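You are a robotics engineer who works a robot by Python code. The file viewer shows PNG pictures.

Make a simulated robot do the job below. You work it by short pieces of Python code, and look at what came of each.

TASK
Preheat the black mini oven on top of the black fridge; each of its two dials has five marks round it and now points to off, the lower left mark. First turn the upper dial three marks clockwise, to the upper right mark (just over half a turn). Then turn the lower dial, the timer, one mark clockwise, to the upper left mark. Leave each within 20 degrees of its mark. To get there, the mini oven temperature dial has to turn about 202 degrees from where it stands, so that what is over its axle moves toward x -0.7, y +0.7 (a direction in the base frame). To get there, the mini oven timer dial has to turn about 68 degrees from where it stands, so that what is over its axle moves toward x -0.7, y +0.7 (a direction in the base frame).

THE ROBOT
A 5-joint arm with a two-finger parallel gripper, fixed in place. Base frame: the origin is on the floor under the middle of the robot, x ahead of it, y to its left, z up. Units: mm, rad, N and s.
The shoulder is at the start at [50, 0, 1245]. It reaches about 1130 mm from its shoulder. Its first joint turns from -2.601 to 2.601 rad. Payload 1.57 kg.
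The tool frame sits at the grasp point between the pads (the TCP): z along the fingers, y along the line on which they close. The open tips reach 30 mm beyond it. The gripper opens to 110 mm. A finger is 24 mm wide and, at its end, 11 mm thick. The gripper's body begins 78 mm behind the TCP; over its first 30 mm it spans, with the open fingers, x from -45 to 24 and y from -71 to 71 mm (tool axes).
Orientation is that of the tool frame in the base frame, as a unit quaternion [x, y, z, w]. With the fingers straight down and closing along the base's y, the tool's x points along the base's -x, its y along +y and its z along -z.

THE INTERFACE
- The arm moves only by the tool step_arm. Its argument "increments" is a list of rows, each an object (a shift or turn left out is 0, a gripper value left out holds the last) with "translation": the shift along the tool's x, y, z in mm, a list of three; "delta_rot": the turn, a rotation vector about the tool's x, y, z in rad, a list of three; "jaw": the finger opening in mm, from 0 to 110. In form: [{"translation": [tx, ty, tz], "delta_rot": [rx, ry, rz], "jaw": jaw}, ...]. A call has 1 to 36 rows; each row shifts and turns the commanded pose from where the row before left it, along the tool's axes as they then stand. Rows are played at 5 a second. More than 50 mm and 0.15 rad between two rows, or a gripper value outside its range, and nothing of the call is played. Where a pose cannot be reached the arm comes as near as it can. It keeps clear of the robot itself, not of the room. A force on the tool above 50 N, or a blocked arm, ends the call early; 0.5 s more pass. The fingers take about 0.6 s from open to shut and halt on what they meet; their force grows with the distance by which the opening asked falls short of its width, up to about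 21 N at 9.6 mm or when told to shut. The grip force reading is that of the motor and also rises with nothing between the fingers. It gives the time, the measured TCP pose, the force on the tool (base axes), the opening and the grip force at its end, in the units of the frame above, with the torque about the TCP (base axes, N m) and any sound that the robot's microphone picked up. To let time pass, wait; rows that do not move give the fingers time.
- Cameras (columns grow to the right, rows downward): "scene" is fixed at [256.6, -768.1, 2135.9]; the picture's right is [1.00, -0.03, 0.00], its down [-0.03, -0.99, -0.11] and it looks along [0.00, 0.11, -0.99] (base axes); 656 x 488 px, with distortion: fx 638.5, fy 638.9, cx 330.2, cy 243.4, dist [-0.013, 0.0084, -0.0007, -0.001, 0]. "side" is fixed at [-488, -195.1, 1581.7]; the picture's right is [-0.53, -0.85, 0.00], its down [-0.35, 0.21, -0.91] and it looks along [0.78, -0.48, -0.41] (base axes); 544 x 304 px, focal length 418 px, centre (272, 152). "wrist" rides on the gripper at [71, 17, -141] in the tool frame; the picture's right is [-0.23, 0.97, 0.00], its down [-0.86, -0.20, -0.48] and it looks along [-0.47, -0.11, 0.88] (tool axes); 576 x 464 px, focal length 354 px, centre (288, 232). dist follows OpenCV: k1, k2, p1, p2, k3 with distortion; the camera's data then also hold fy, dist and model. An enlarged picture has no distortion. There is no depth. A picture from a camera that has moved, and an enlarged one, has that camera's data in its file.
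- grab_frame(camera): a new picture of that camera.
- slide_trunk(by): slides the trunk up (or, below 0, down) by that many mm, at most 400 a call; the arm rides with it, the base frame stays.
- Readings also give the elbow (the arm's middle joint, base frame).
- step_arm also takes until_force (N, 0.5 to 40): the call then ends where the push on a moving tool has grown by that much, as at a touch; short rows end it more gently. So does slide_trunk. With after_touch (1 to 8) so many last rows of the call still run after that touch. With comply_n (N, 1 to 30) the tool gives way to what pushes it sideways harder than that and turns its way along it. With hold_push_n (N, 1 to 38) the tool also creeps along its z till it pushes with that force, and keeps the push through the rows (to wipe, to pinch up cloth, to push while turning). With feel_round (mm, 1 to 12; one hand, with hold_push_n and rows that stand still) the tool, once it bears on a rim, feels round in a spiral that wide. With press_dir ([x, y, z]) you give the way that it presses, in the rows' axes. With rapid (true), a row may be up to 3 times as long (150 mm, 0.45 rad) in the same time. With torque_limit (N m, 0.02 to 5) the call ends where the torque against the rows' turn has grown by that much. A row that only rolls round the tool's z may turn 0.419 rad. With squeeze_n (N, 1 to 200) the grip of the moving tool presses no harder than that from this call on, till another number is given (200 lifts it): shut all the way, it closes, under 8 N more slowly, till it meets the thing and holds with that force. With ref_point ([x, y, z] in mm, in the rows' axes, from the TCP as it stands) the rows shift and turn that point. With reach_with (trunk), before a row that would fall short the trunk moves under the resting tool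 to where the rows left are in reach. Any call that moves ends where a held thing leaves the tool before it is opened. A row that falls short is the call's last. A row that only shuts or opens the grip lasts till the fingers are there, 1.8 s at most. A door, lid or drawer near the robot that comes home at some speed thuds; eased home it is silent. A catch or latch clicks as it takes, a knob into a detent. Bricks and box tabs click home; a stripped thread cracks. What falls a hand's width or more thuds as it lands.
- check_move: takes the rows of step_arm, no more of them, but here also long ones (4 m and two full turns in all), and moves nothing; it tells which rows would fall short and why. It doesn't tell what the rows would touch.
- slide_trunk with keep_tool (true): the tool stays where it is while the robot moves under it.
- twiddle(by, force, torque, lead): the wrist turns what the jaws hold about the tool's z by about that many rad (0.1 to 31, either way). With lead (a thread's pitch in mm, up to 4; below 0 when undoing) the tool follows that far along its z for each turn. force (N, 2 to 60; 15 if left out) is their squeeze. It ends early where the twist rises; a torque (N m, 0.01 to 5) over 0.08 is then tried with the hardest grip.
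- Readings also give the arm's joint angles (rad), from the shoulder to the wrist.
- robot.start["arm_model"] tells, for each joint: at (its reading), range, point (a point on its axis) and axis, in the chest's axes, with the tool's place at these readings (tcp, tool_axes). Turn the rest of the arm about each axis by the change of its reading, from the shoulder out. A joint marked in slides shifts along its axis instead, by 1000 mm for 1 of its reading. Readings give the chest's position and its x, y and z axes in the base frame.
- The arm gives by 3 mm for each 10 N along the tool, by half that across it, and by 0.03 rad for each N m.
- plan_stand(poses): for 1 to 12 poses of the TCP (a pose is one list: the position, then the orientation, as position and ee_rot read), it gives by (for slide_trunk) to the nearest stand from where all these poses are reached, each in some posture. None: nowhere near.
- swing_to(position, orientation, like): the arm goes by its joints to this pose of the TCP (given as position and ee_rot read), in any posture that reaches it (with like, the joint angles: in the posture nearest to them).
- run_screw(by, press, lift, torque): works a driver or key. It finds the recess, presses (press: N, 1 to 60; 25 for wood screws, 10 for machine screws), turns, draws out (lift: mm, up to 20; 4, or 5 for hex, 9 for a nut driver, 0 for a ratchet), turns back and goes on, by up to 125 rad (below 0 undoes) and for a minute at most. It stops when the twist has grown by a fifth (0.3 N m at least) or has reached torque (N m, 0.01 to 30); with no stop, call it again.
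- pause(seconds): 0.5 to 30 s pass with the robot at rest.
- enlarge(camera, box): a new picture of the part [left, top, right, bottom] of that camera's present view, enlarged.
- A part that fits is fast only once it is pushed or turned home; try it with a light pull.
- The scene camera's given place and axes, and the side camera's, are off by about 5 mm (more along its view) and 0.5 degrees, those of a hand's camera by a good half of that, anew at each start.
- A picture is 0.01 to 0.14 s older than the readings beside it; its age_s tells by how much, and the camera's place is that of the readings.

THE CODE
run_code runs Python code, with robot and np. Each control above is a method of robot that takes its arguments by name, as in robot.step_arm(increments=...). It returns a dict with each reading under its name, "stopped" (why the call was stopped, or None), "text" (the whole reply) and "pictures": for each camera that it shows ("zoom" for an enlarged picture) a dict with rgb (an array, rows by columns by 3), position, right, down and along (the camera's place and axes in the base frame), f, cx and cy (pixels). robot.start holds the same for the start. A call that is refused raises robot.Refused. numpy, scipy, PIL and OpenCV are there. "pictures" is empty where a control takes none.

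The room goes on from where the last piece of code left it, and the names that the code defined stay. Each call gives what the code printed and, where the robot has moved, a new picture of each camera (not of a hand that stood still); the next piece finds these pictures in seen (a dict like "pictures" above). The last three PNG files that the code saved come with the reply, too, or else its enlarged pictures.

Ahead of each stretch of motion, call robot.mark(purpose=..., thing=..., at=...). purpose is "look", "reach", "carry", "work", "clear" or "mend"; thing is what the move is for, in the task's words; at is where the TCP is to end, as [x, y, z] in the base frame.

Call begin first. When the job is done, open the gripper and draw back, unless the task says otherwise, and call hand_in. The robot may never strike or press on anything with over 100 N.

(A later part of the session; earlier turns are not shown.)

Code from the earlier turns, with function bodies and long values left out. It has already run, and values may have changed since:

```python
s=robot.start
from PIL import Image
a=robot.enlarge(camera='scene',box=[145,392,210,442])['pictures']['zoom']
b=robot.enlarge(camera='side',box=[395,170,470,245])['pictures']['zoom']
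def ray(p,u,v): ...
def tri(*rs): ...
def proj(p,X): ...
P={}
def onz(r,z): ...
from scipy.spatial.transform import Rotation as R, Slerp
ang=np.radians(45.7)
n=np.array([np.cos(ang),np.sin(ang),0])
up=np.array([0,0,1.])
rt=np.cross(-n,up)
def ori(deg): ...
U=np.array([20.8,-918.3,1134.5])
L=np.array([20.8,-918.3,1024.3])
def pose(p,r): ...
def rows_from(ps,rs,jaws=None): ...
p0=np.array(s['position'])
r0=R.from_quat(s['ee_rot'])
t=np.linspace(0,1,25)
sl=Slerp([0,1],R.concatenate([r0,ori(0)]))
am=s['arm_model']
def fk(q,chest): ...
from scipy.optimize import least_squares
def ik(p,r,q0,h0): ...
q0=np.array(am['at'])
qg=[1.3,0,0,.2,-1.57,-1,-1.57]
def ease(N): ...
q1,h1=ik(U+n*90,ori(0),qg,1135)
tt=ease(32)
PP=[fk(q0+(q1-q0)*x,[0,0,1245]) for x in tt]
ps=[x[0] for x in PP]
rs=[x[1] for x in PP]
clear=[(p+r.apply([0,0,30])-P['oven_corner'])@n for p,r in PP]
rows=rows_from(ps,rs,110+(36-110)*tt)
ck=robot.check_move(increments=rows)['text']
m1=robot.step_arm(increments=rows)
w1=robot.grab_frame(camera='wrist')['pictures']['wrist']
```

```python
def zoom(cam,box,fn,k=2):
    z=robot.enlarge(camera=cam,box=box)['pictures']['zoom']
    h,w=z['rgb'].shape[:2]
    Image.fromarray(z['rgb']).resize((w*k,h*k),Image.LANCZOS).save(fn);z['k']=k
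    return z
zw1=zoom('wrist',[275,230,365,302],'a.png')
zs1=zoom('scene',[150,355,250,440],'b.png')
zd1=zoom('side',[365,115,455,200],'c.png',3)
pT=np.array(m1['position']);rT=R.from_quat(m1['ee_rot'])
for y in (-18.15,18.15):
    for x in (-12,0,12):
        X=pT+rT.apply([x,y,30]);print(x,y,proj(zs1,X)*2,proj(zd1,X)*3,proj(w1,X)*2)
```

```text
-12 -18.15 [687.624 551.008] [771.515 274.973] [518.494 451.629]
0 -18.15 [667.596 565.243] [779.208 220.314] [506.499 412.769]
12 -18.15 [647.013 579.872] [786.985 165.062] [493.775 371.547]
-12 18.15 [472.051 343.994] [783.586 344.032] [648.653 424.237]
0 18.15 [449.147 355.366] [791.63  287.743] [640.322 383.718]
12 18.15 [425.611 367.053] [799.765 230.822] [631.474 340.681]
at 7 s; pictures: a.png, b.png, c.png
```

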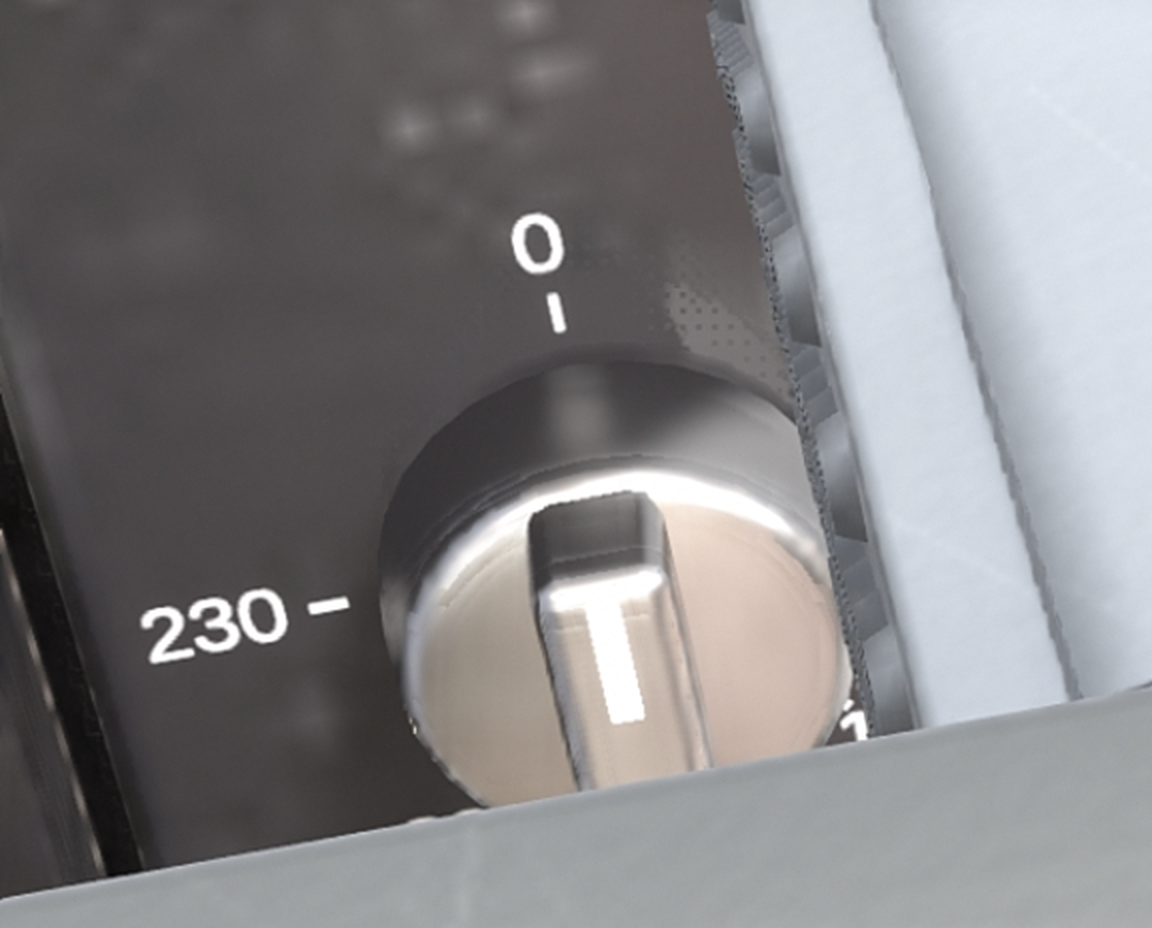

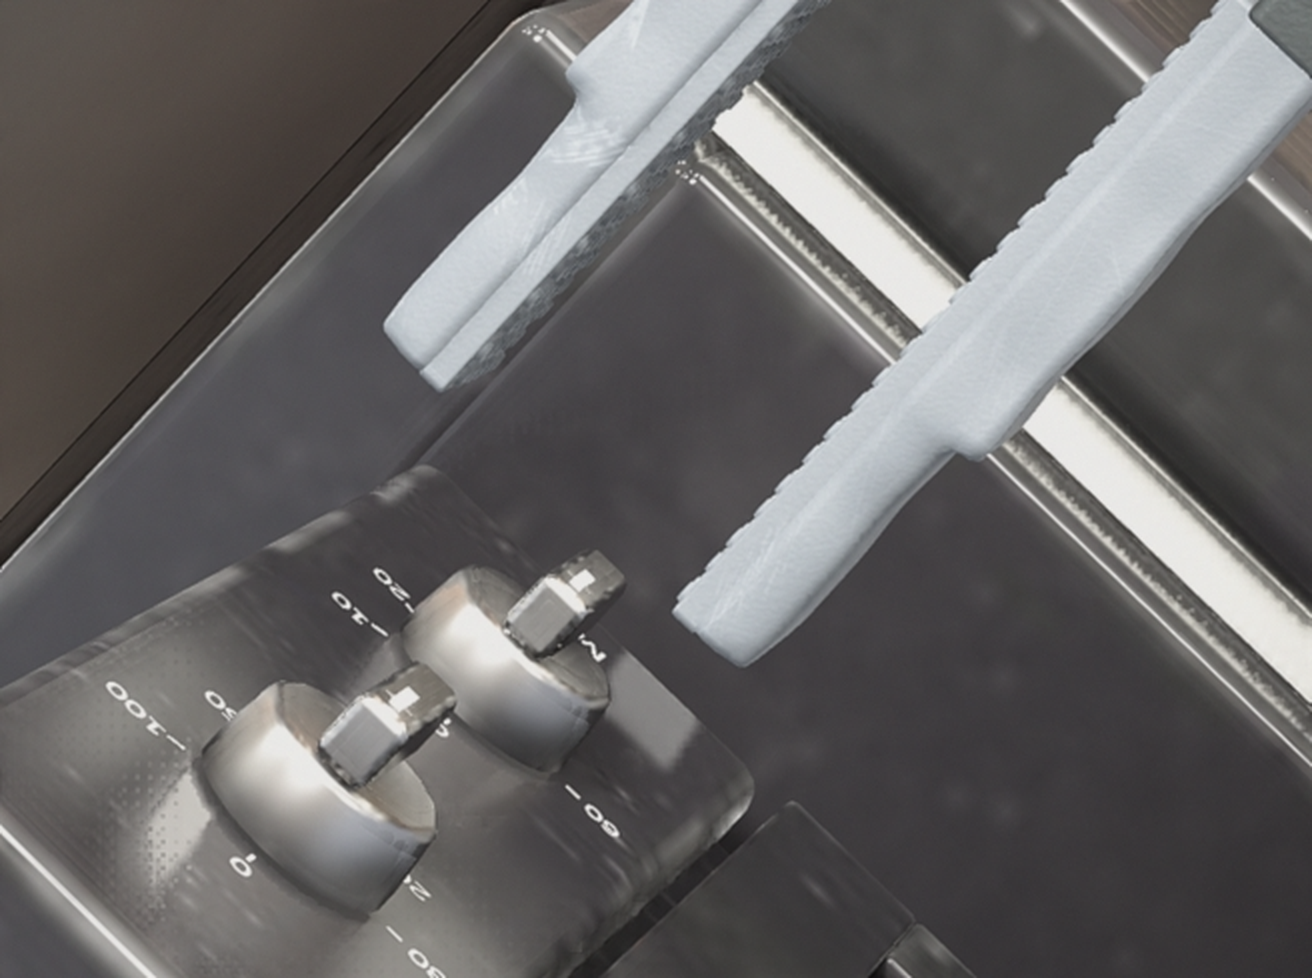

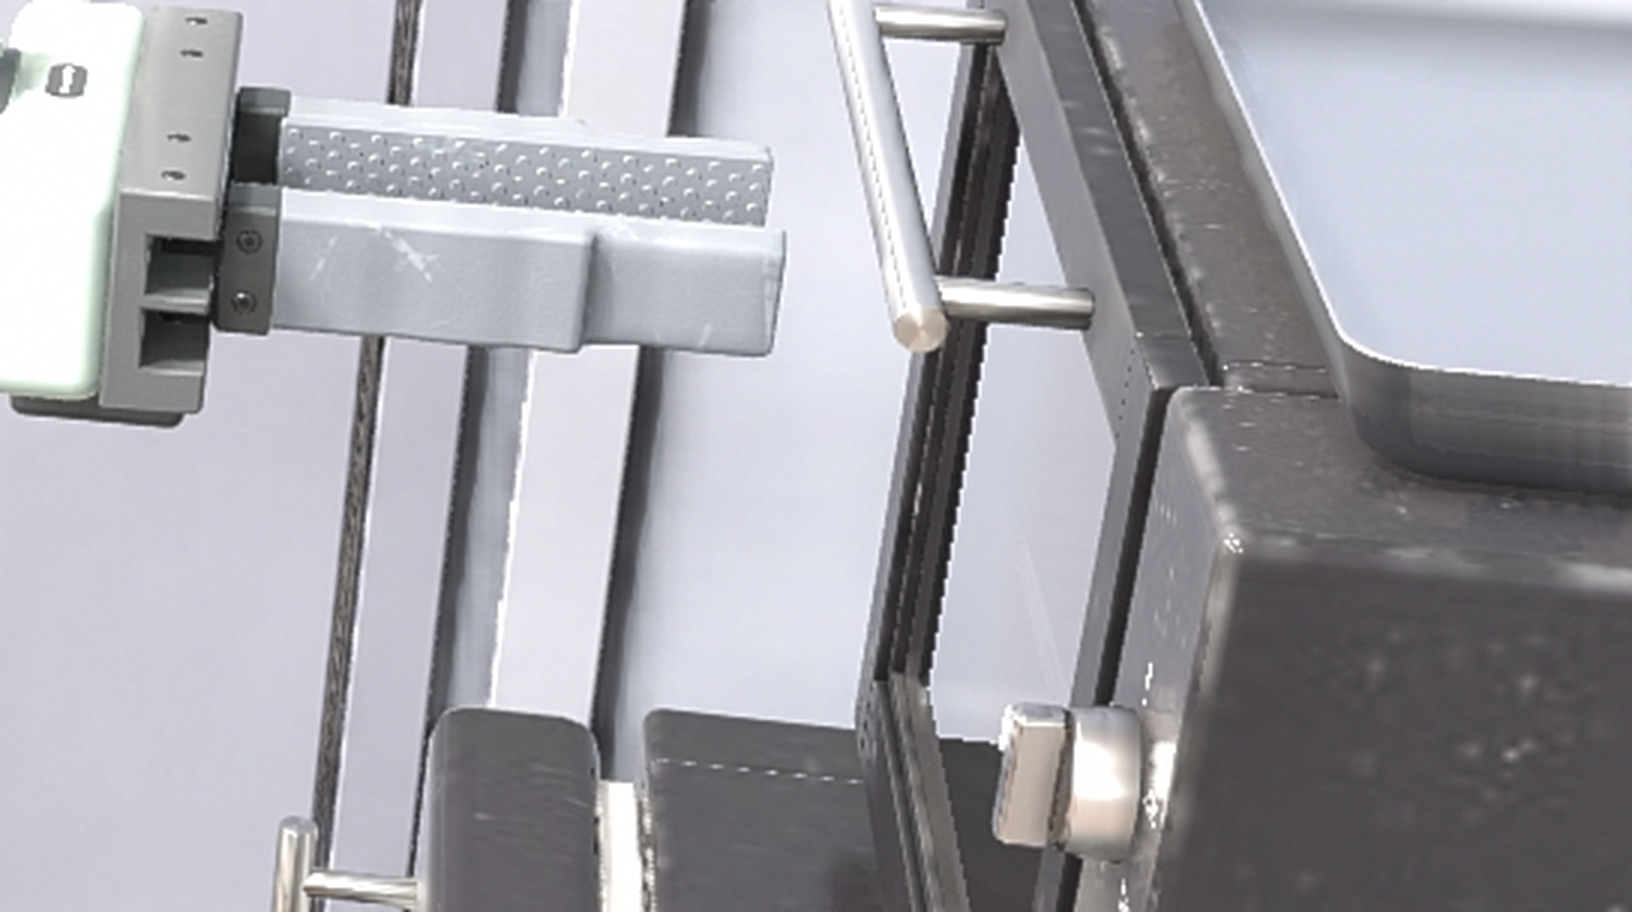

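```python
F0={'scene':638.5,'side':417.6,'wrist':353.9}
off={'scene':np.array([20,28])/2/zs1['f'],'side':np.array([-14,-6])/3/zd1['f'],'wrist':np.array([6,3])/2/353.9}
def cray(cam,p,u,v,k,g=1):
    o=off[cam]*p['f']*g;return ray(p,u/k-o[0],v/k-o[1])
def loc(X,O=U): return np.array([(X-O)@rt,(X-O)@up,(X-O)@n])
for nm,(sa,sb,sw) in {'mark':((667,463),(757,165),(615,662)),'tick0':((406,732),(917,122),(556,312))}.items():
    r1=cray('scene',a,*sa,2);r2=cray('side',b,*sb,3)
    X,e_=tri(r1,r2);print(nm,X,loc(X),e_)
    for g in (0,.5,1):
        r3=cray('wrist',zw1,*sw,2,g)
        X,e_=tri(r1,r2,r3);print(nm,g,X,loc(X),e_)
zt1=zoom('wrist',[210,150,360,270],'a.png')
for y in (-18.15,18.15):
    for x in (-12,0,12):
        X=pT+rT.apply([x,y,30]);print(x,y,proj(zt1,X)*2)
```

```text
mark [  18.076 -914.708 1143.679] [4.458 9.179 0.668] [np.float64(0.3605218264825419), np.float64(0.36052182648252046)]
mark 0 [  17.813 -914.324 1143.654] [4.915 9.154 0.759] [np.float64(0.6328396104628825), np.float64(0.3598713025820933), np.float64(0.6034628911676104)]
mark 0.5 [  18.037 -914.729 1143.924] [4.472 9.424 0.625] [np.float64(0.2546156822788888), np.float64(0.5061211627915494), np.float64(0.28311727071243753)]
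mark 1 [  18.263 -915.131 1144.201] [4.029 9.701 0.496] [np.float64(0.4179297298151122), np.float64(0.889718475693158), np.float64(1.0380832780072504)]
tick0 [   0.45  -932.809 1155.313] [  4.431  20.813 -24.596] [np.float64(0.09665490086732326), np.float64(0.09665490086730387)]
tick0 0 [   0.195 -932.335 1154.739] [  4.944  20.239 -24.435] [np.float64(0.6304301108490965), np.float64(0.7192712663279583), np.float64(1.1610721655735758)]
tick0 0.5 [   0.444 -932.748 1155.051] [  4.478  20.551 -24.557] [np.float64(0.2107327593743934), np.float64(0.2363862017603092), np.float64(0.3367728699500508)]
tick0 1 [   0.695 -933.157 1155.369] [  4.012  20.869 -24.675] [np.float64(0.4215909539790237), np.float64(0.2785903037681698), np.float64(0.5688146262854689)]
-12 -18.15 [378.189 585.497]
0 -18.15 [332.131 436.284]
12 -18.15 [283.273 278.001]
-12 18.15 [877.971 480.318]
0 18.15 [845.984 324.732]
12 18.15 [812.008 159.48 ]
at 7 s; pictures: a.png
```

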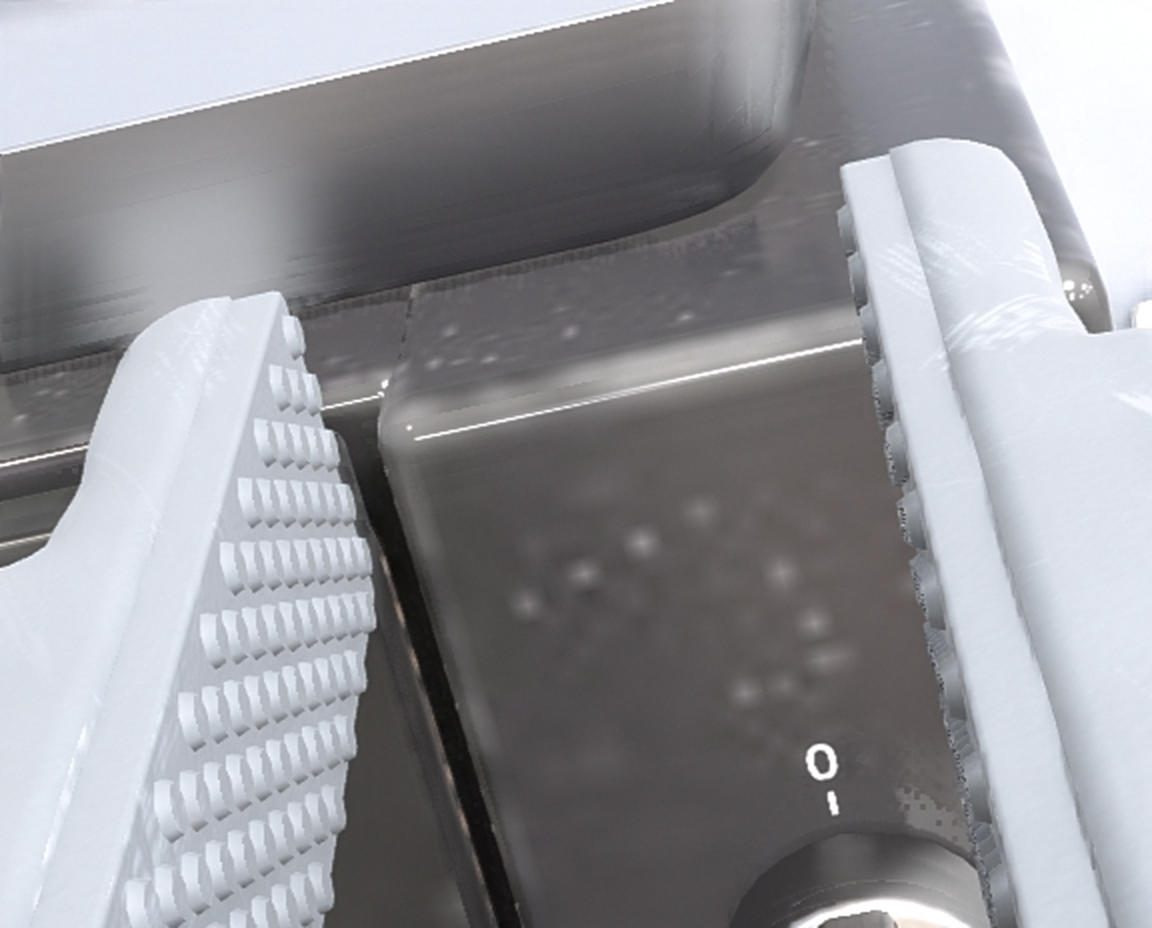

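```python
off['wrist']=np.array([12.4,10])/2/zt1['f']
def onpl(r,dep,O=U):
    o,dd=r;return o+dd*((O+n*dep-o)@n)/(dd@n)
for g in (0.5,1):
    print(loc(onpl(cray('wrist',zw1,329,605,2,g),-24.6)),loc(onpl(cray('wrist',zw1,556,312,2,g),-24.6)))
print(loc(tri(cray('wrist',zw1,329,605,2,.8),cray('scene',a,650,862,2))[0]))
for nm,uv in {'u0':(406,732),'u100':(280,538),'u230':(650,862),'l10':(624,348),'l60':(952,621)}.items():
    print(nm,loc(onpl(cray('scene',a,*uv,2),-24.6)))
X,e_=tri(cray('scene',a,968,262,2),cray('side',b,668,675,3));print(loc(X),e_)
```

```text
[-14.664   0.179 -24.6  ] [  5.159  19.926 -24.6  ]
[-15.207   1.03  -24.6  ] [  4.615  20.726 -24.6  ]
[-15.132   0.29  -25.142]
u0 [  4.417  21.133 -24.6  ]
u100 [ 22.896   7.975 -24.6  ]
u230 [-15.292   2.059 -24.6  ]
l10 [ 21.385 -98.103 -24.6  ]
l60 [ -15.167 -107.512  -24.6  ]
[   4.571 -100.311    0.706] [np.float64(0.43146659389619824), np.float64(0.4314665938963321)]
at 7 s; pictures: none, as the robot has not moved
```

```python
U0=U.copy()
U=U0+rt*4.5+up*0.7+n*0.6;L=U-up*110
def loc(X,O=None):
    O=U if O is None else O
    return np.array([(X-O)@rt,(X-O)@up,(X-O)@n])
def onpl(r,dep):
    o,dd=r;return o+dd*((U+n*dep-o)@n)/(dd@n)
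robot.mark(purpose='reach',thing='mini oven temperature dial (upper)',at=(U+n*21).tolist())
m2=robot.slide_trunk(by=float(U[2]-1244.3));print(m2['text'])
w2=robot.grab_frame(camera='wrist')['pictures']['wrist']
u,v=proj(w2,U-n*12);print(u,v)
zw2=zoom('wrist',[int(u-65),int(v-52),int(u+65),int(v+52)],'a.png')
zs2=zoom('scene',[150,355,250,440],'b.png')
zd2=zoom('side',[370,160,455,245],'c.png',3)
pT=np.array(m2['position']);rT=R.from_quat(m2['ee_rot'])
for y in (-18.15,18.15):
    for x in (-12,12):
        X=pT+rT.apply([x,y,30]);print(x,y,proj(zs2,X)*2,proj(zd2,X)*3)
print(proj(zw2,U)*2,loc(pT))
```

```text
clock: 8.6
position: [83.4, -854.8, 1135.7]
ee_rot: [-0.272, 0.652, -0.273, -0.652]
contact_force: [-0.4, 0.1, 0.6]
torque: [0.05, 0.0, 0.02]
finger_gap: 36.3
gripper_force: 0.1
joint angles: [1.286, 0.0, 0.0, 0.194, -1.571, -1.061, -1.567]
elbow: [221.5, -586.6, 1135.1]
trunk travel left (down, up): [-631.0, 339.0]
chest position: [0.5, 0.6, 1136.0]
chest axes: [[1.0, 0.0, 0.0001], [0.0, 1.0, 0.0], [-0.0001, 0.0, 1.0]]
293.6631978825591 157.87817544024674
-12 -18.15 [842.07  436.762] [680.609 262.535]
12 -18.15 [809.783 459.6  ] [694.702 162.555]
-12 18.15 [649.928 251.963] [689.391 344.71 ]
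12 18.15 [613.011 270.201] [704.075 242.082]
[584.607 518.428] [-4.953  0.5   88.567]
at 9 s; pictures: scene, wrist, side, a.png, b.png, c.png
```

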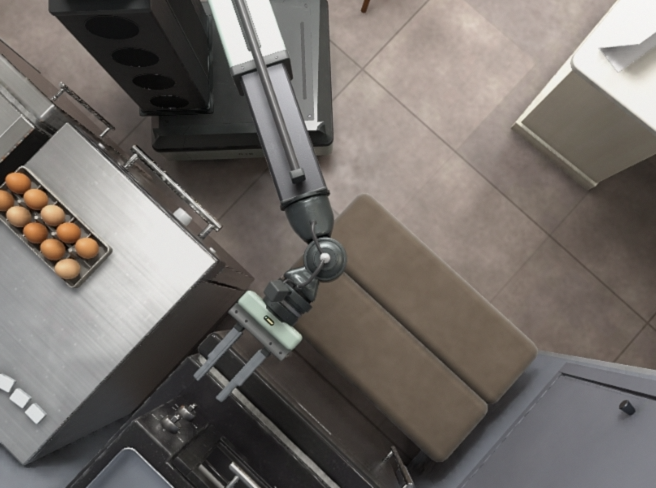

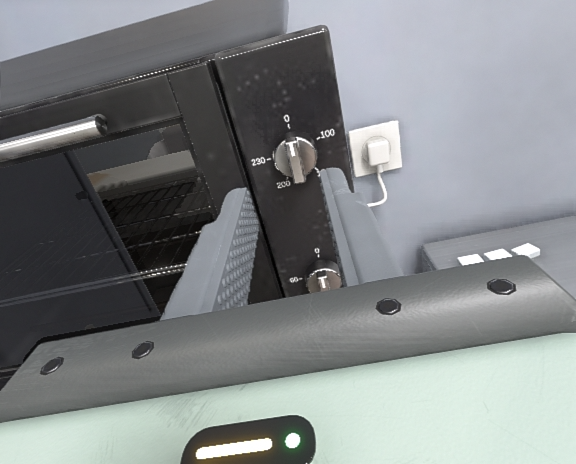

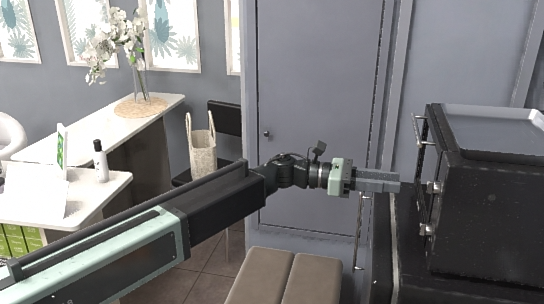

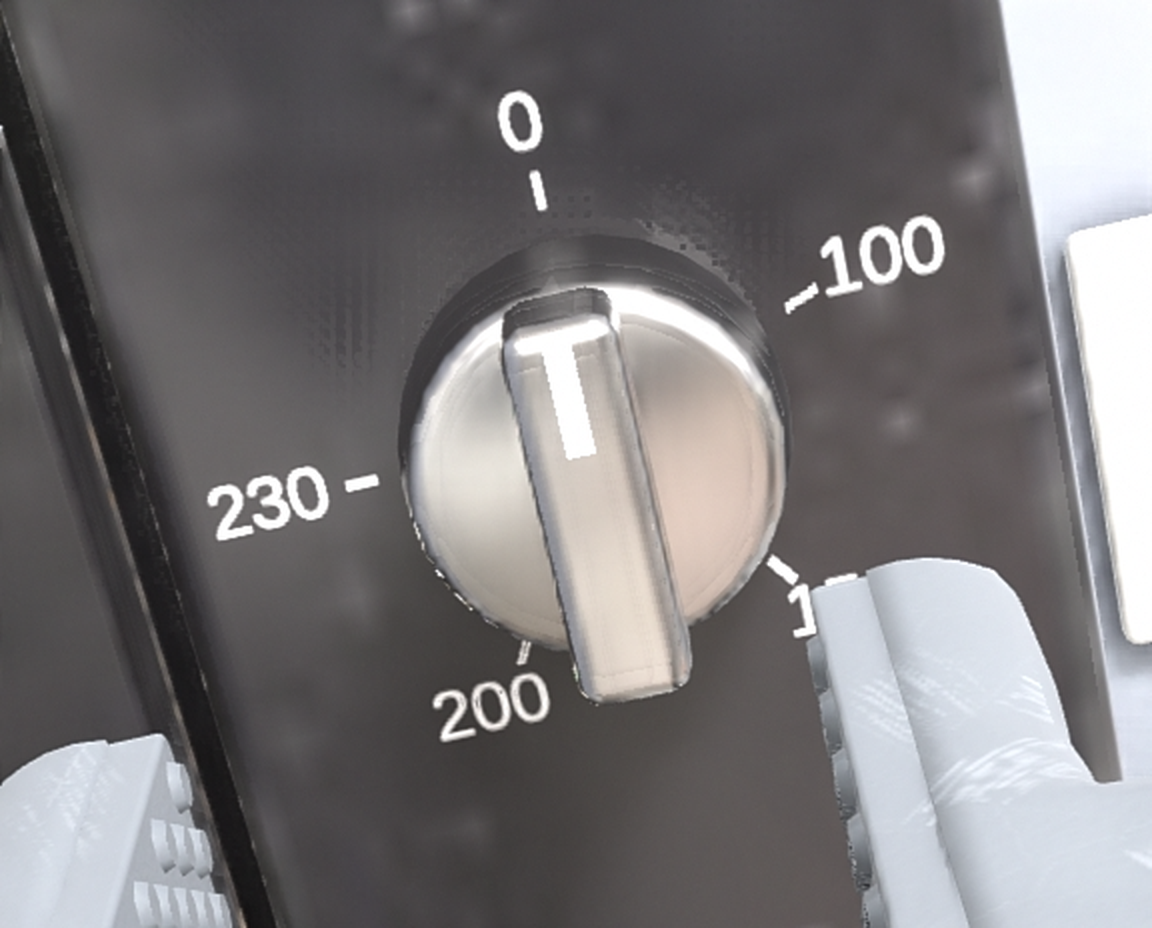

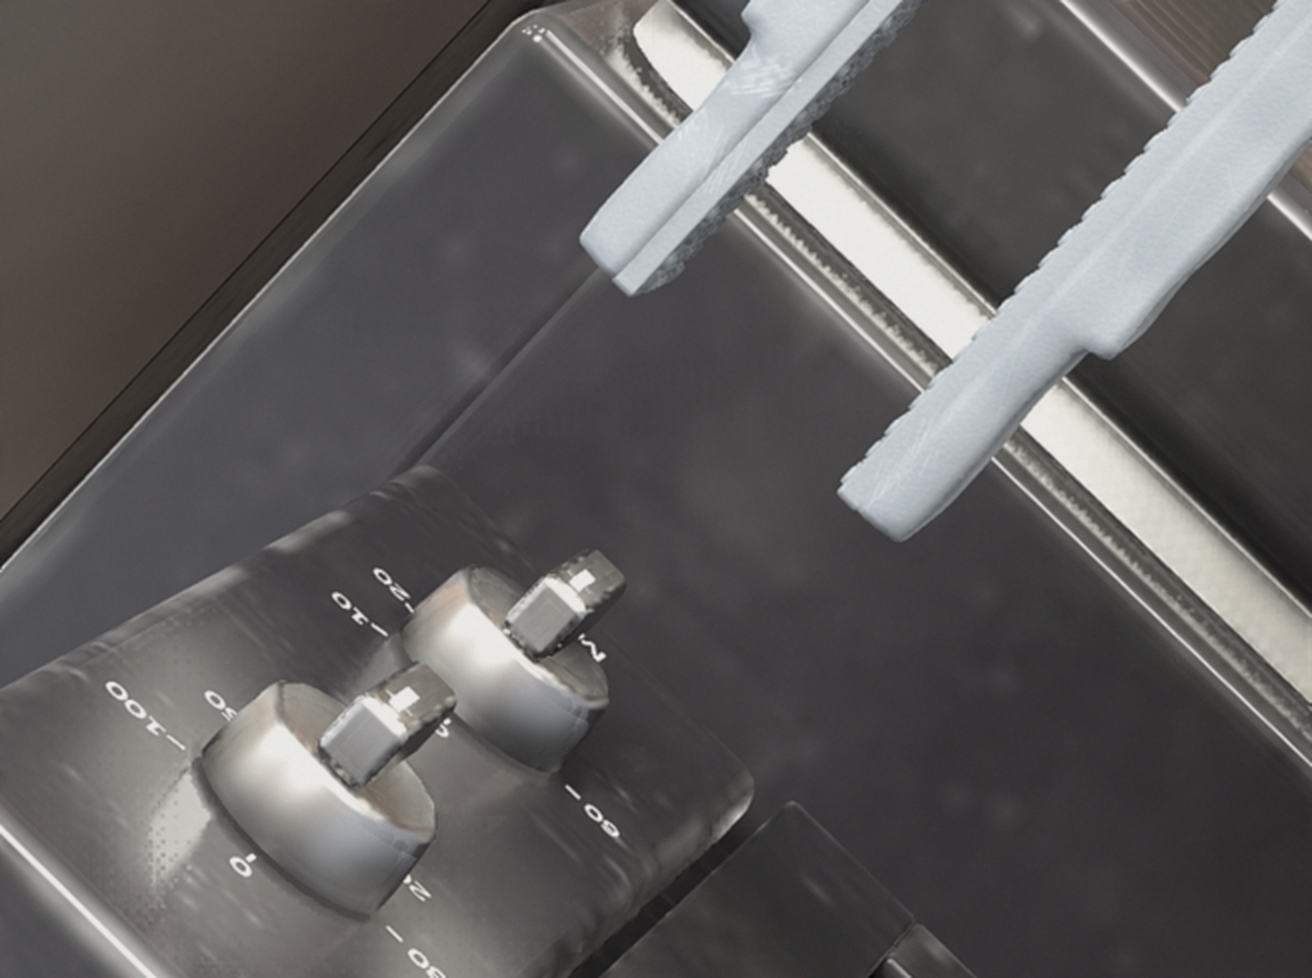

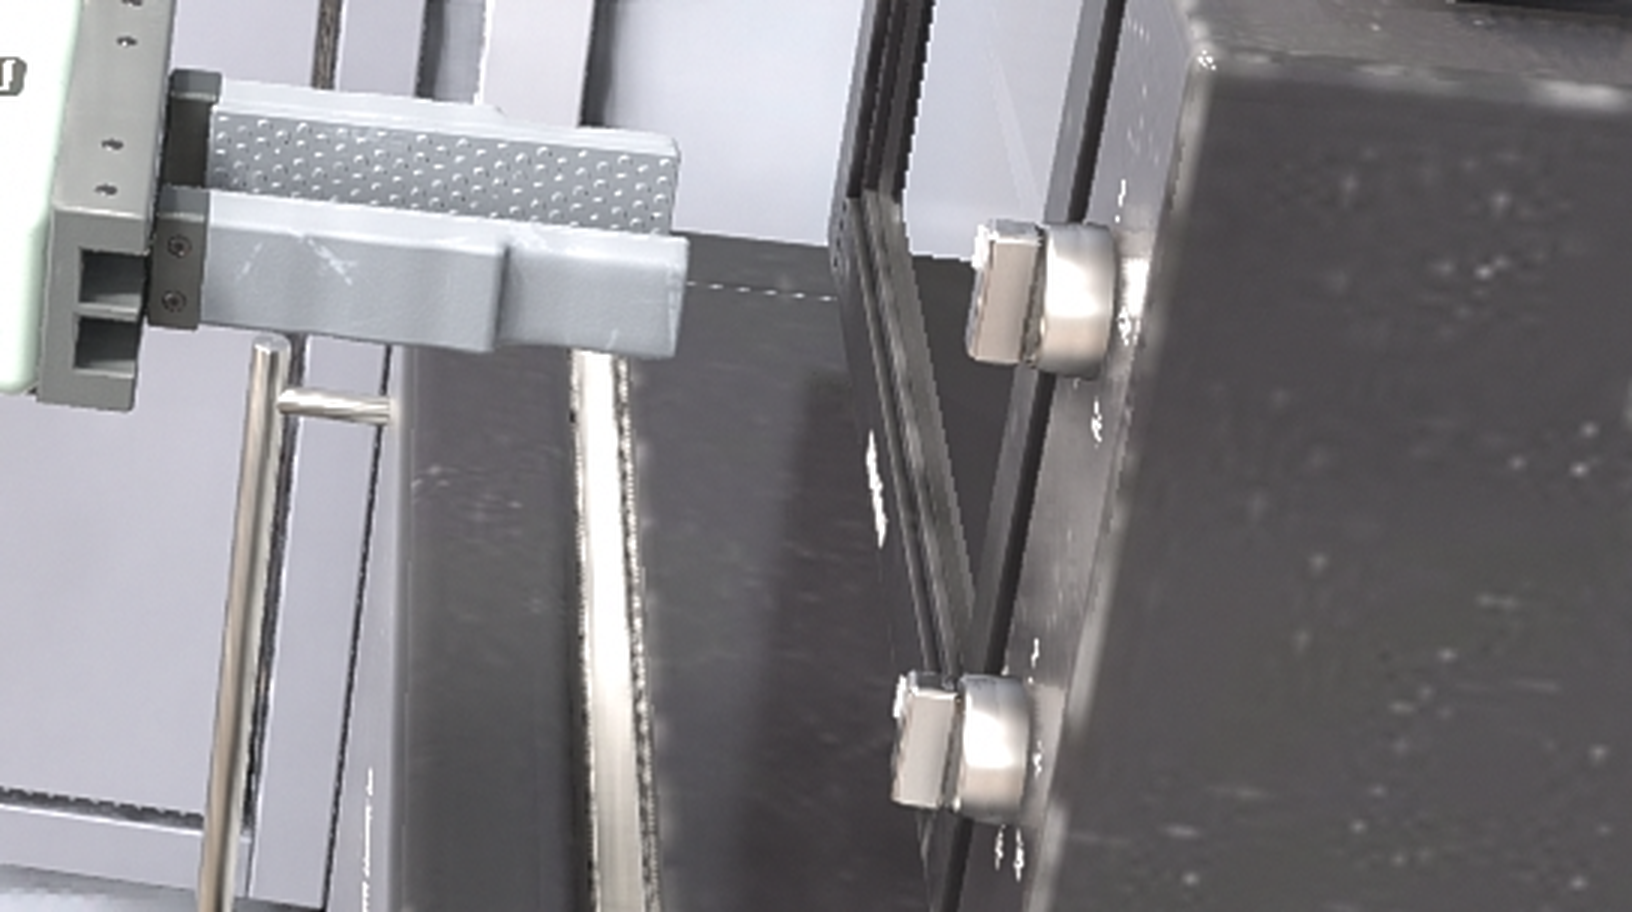

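```python
for nm,uv in {'0':(538,191),'100':(801,299),'150':(783,570),'200':(524,652),'230':(362,483)}.items():
    l=loc(onpl(cray('wrist',zw2,*uv,2),-25.2));print(nm,l,np.degrees(np.arctan2(l[0],l[1]-.7))%360)
def cur(m): return np.array(m['position']),R.from_quat(m['ee_rot'])
def line(p0,r0,p1,r1,N,j0=None,j1=None):
    tt=ease(N);dv=(r0.inv()*r1).as_rotvec()
    return rows_from([p0+(p1-p0)*x for x in tt],[r0*R.from_rotvec(dv*x) for x in tt],None if j0 is None else j0+(j1-j0)*tt)
pT,rT=cur(m2)
G=U+n*21.5;G[2]=pT[2]
rows=line(pT,ori(0),G,ori(0),8,36,22)
ck=robot.check_move(increments=rows)['text'];print(ck);assert 'every row' in ck
robot.mark(purpose='reach',thing='mini oven temperature dial (upper)',at=G.tolist())
m3=robot.step_arm(increments=rows,until_force=6);print(m3['text']);print(loc(cur(m3)[0]),(ori(0).inv()*cur(m3)[1]).as_rotvec())
zw3=zoom('wrist',[210,130,360,250],'a.png')
zs3=zoom('scene',[145,385,215,440],'b.png')
zd3=zoom('side',[400,160,455,215],'c.png',3)
```

```text
0 [  0.143  20.388 -25.2  ] 0.416120207281573
100 [ 18.889   7.158 -25.2  ] 71.12446587351894
150 [ 13.041 -14.815 -25.2  ] 139.95221321903242
200 [ -9.93  -16.822 -25.2  ] 209.54202513761527
230 [-19.607   0.654 -25.2  ] 269.866329210203
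every row is in reach
clock: 11.8
position: [32.7, -899.1, 1134.6]
ee_rot: [-0.275, 0.652, -0.276, -0.65]
contact_force: [0.5, 0.5, 0.0]
torque: [-0.01, -0.03, -0.03]
finger_gap: 23.2
gripper_force: 0.0
joint angles: [1.368, 0.0, 0.0, 0.223, -1.567, -0.97, -1.571]
elbow: [178.1, -631.4, 1131.8]
joints allow a turn about the tool's z of: [4.538, -1.396]
trunk travel left (down, up): [-631.0, 339.0]
chest position: [0.5, 0.5, 1136.0]
chest axes: [[1.0, 0.0, 0.0001], [0.0, 1.0, 0.0001], [-0.0001, -0.0001, 1.0]]
[ 0.393 -0.6   21.452] [ 0.003 -0.002  0.002]
at 12 s; pictures: scene, wrist, side, a.png, b.png, c.png
```

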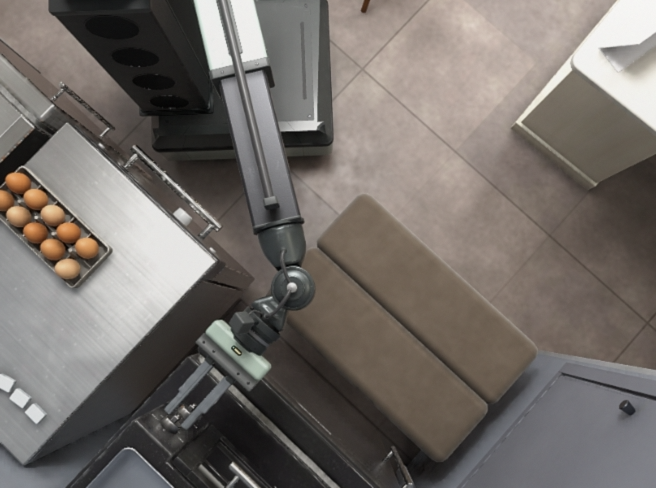

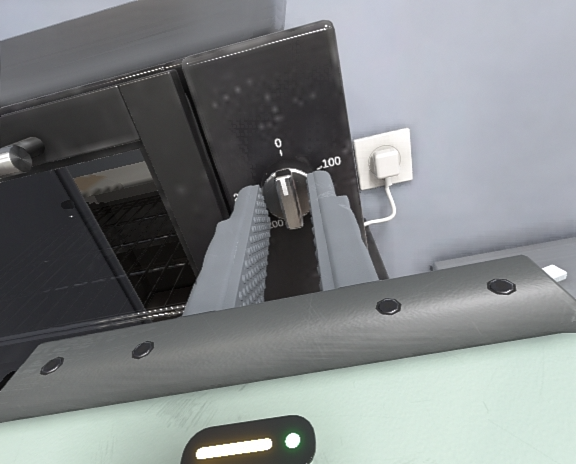

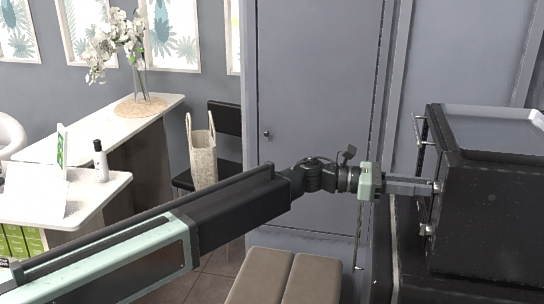

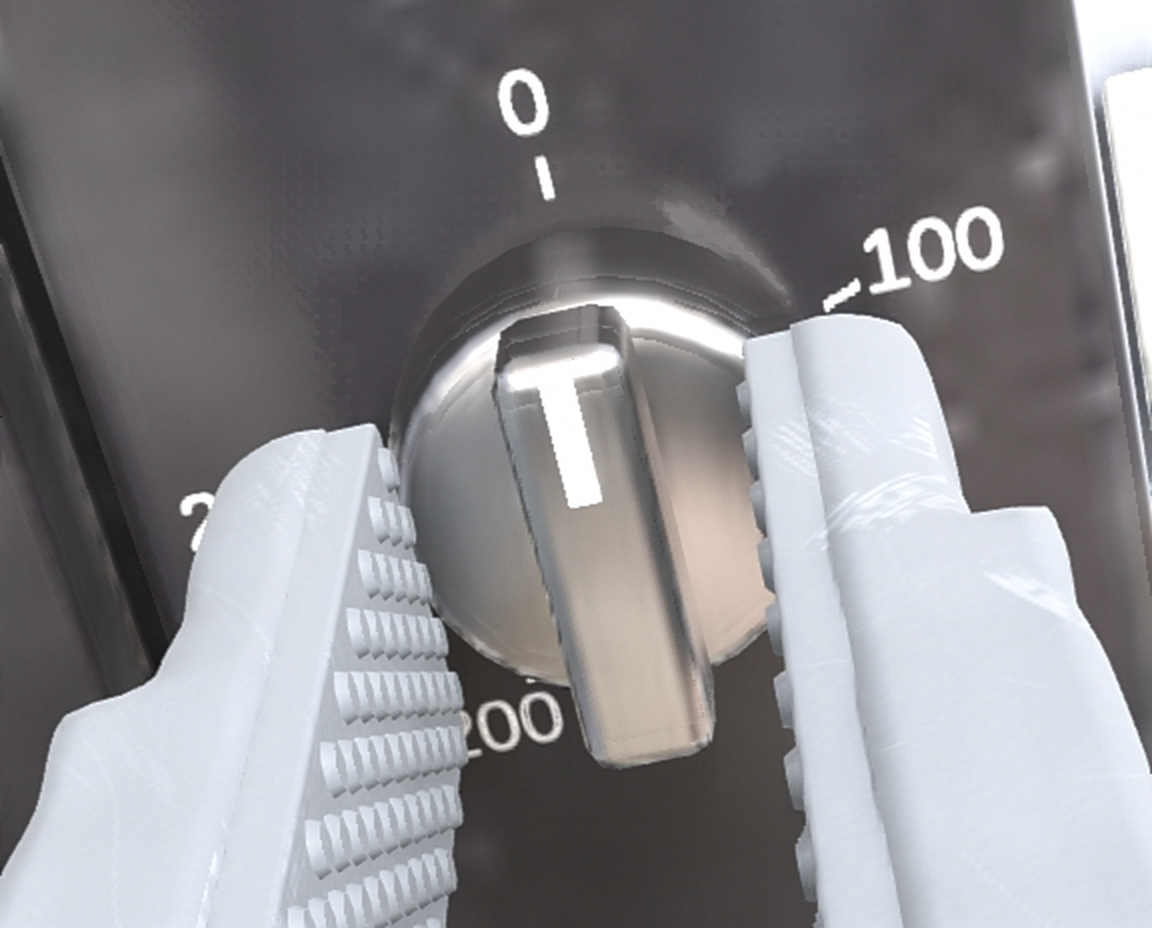

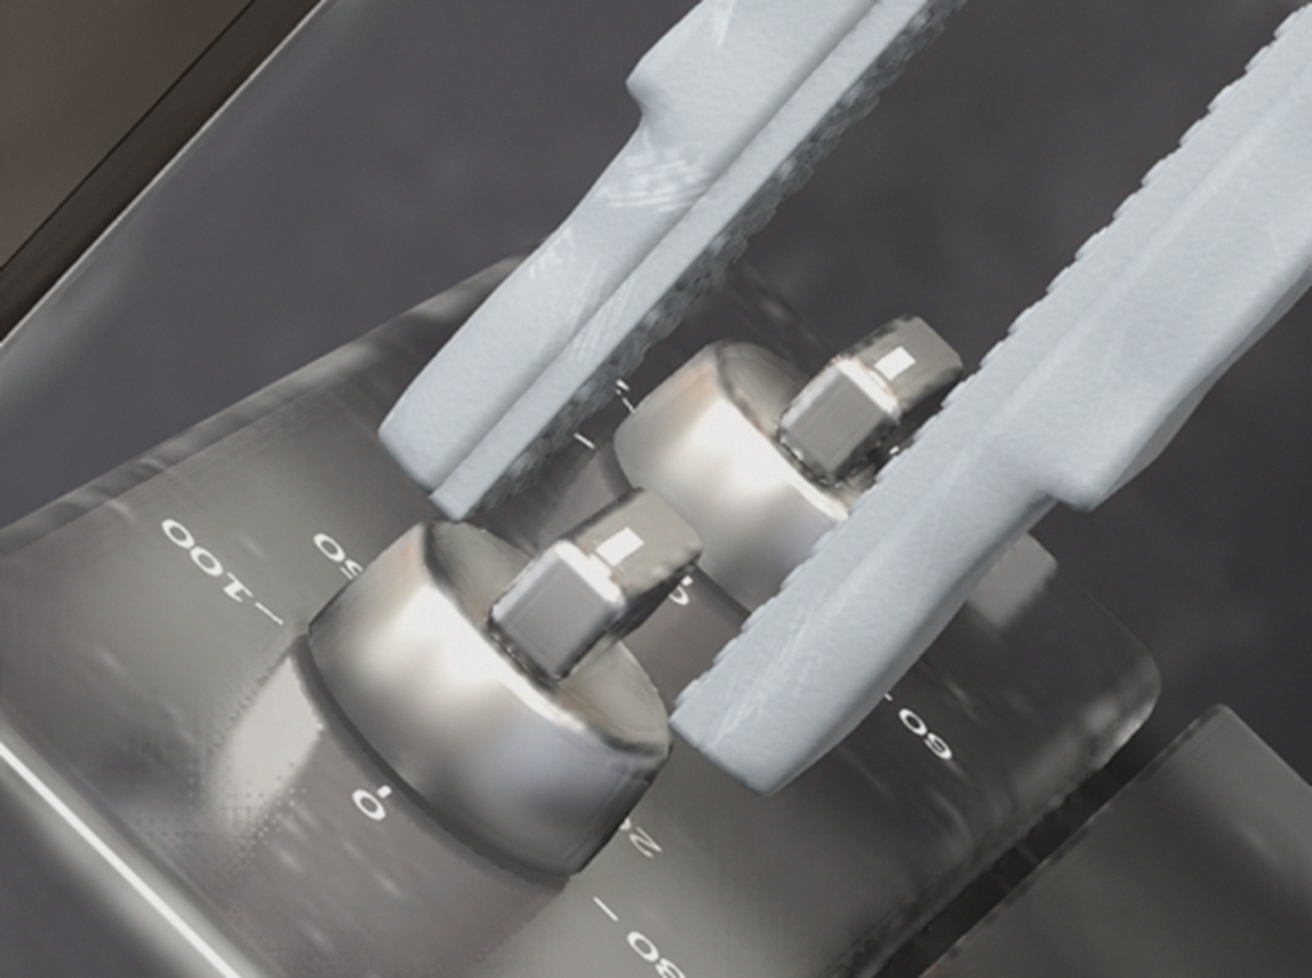

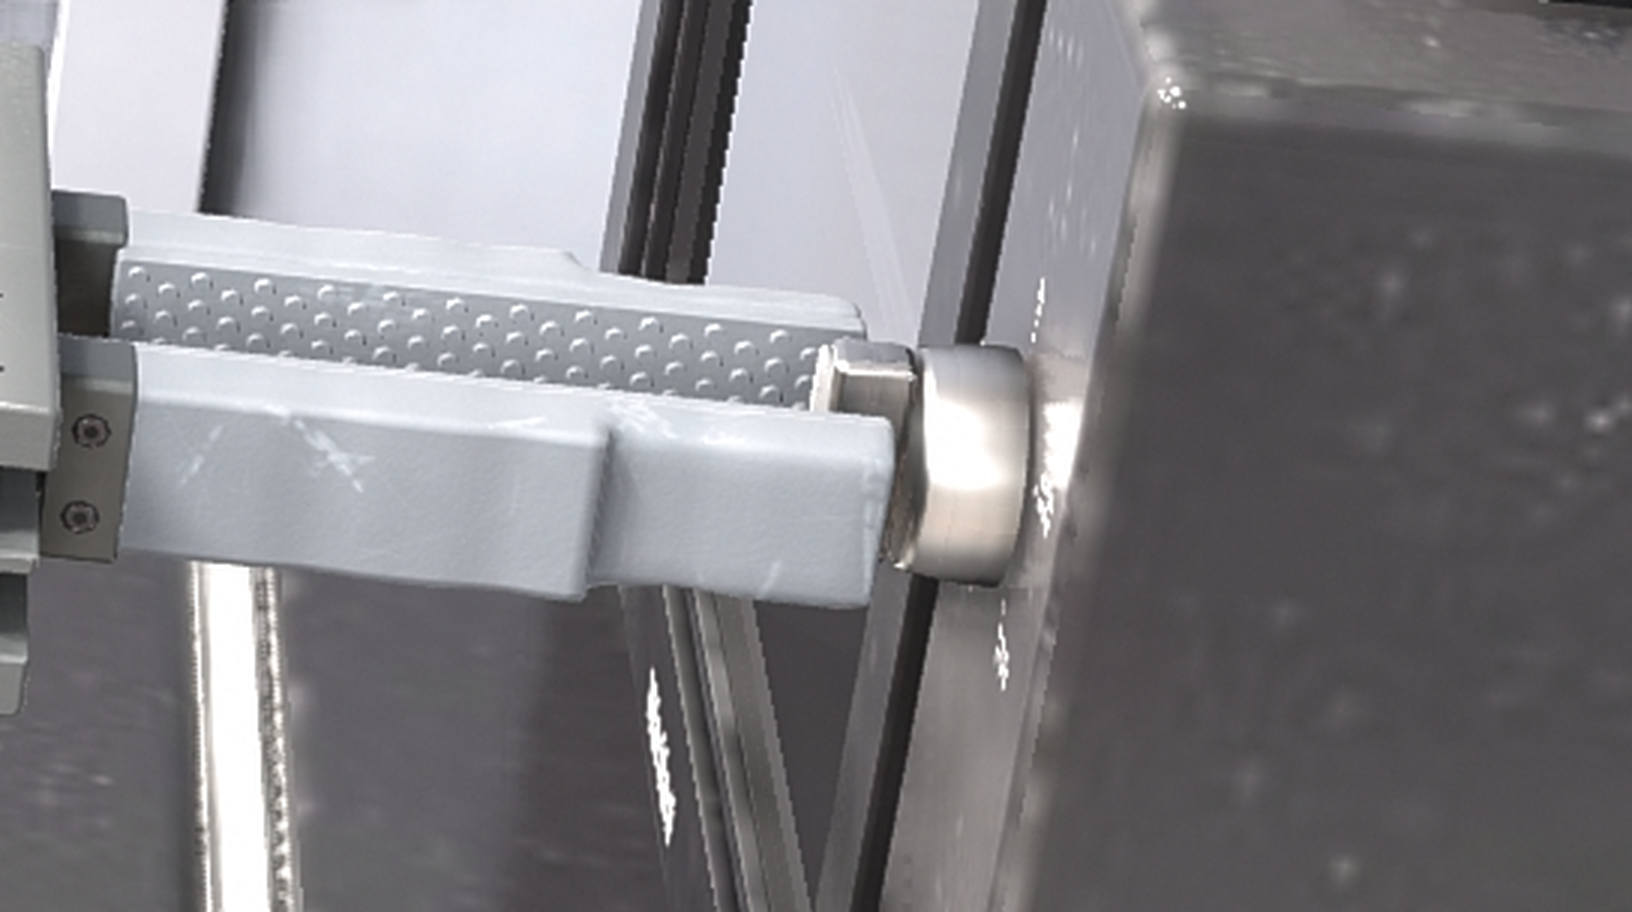

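```python
G=G-n*1.5
robot.mark(purpose='reach',thing='mini oven temperature dial (upper)',at=G.tolist())
m4=robot.step_arm(increments=[{'translation':[0,0,1.5],'jaw':14},{'jaw':0}]);print(m4['text']);print(loc(cur(m4)[0]),(ori(0).inv()*cur(m4)[1]).as_rotvec())
zw3=zoom('wrist',[210,130,360,250],'a.png')
zs3=zoom('scene',[145,385,215,440],'b.png')
zd3=zoom('side',[400,160,455,215],'c.png',3)
```

```text
clock: 12.5
position: [32.1, -899.2, 1135.0]
ee_rot: [-0.273, 0.653, -0.274, -0.652]
contact_force: [0.1, -0.2, 1.1]
torque: [0.0, 0.03, -0.08]
finger_gap: 8.7
gripper_force: 20.9
joint angles: [1.37, 0.0, 0.0, 0.225, -1.569, -0.977, -1.569]
elbow: [179.7, -631.7, 1135.8]
joints allow a turn about the tool's z of: [4.538, -1.396]
trunk travel left (down, up): [-631.0, 339.0]
chest position: [0.5, 0.6, 1136.1]
chest axes: [[1.0, 0.0, 0.0], [0.0, 1.0, 0.0], [0.0, 0.0, 1.0]]
[ 0.752 -0.2   20.962] [-0.004 -0.001  0.002]
at 13 s; pictures: scene, wrist, side, a.png, b.png, c.png
```

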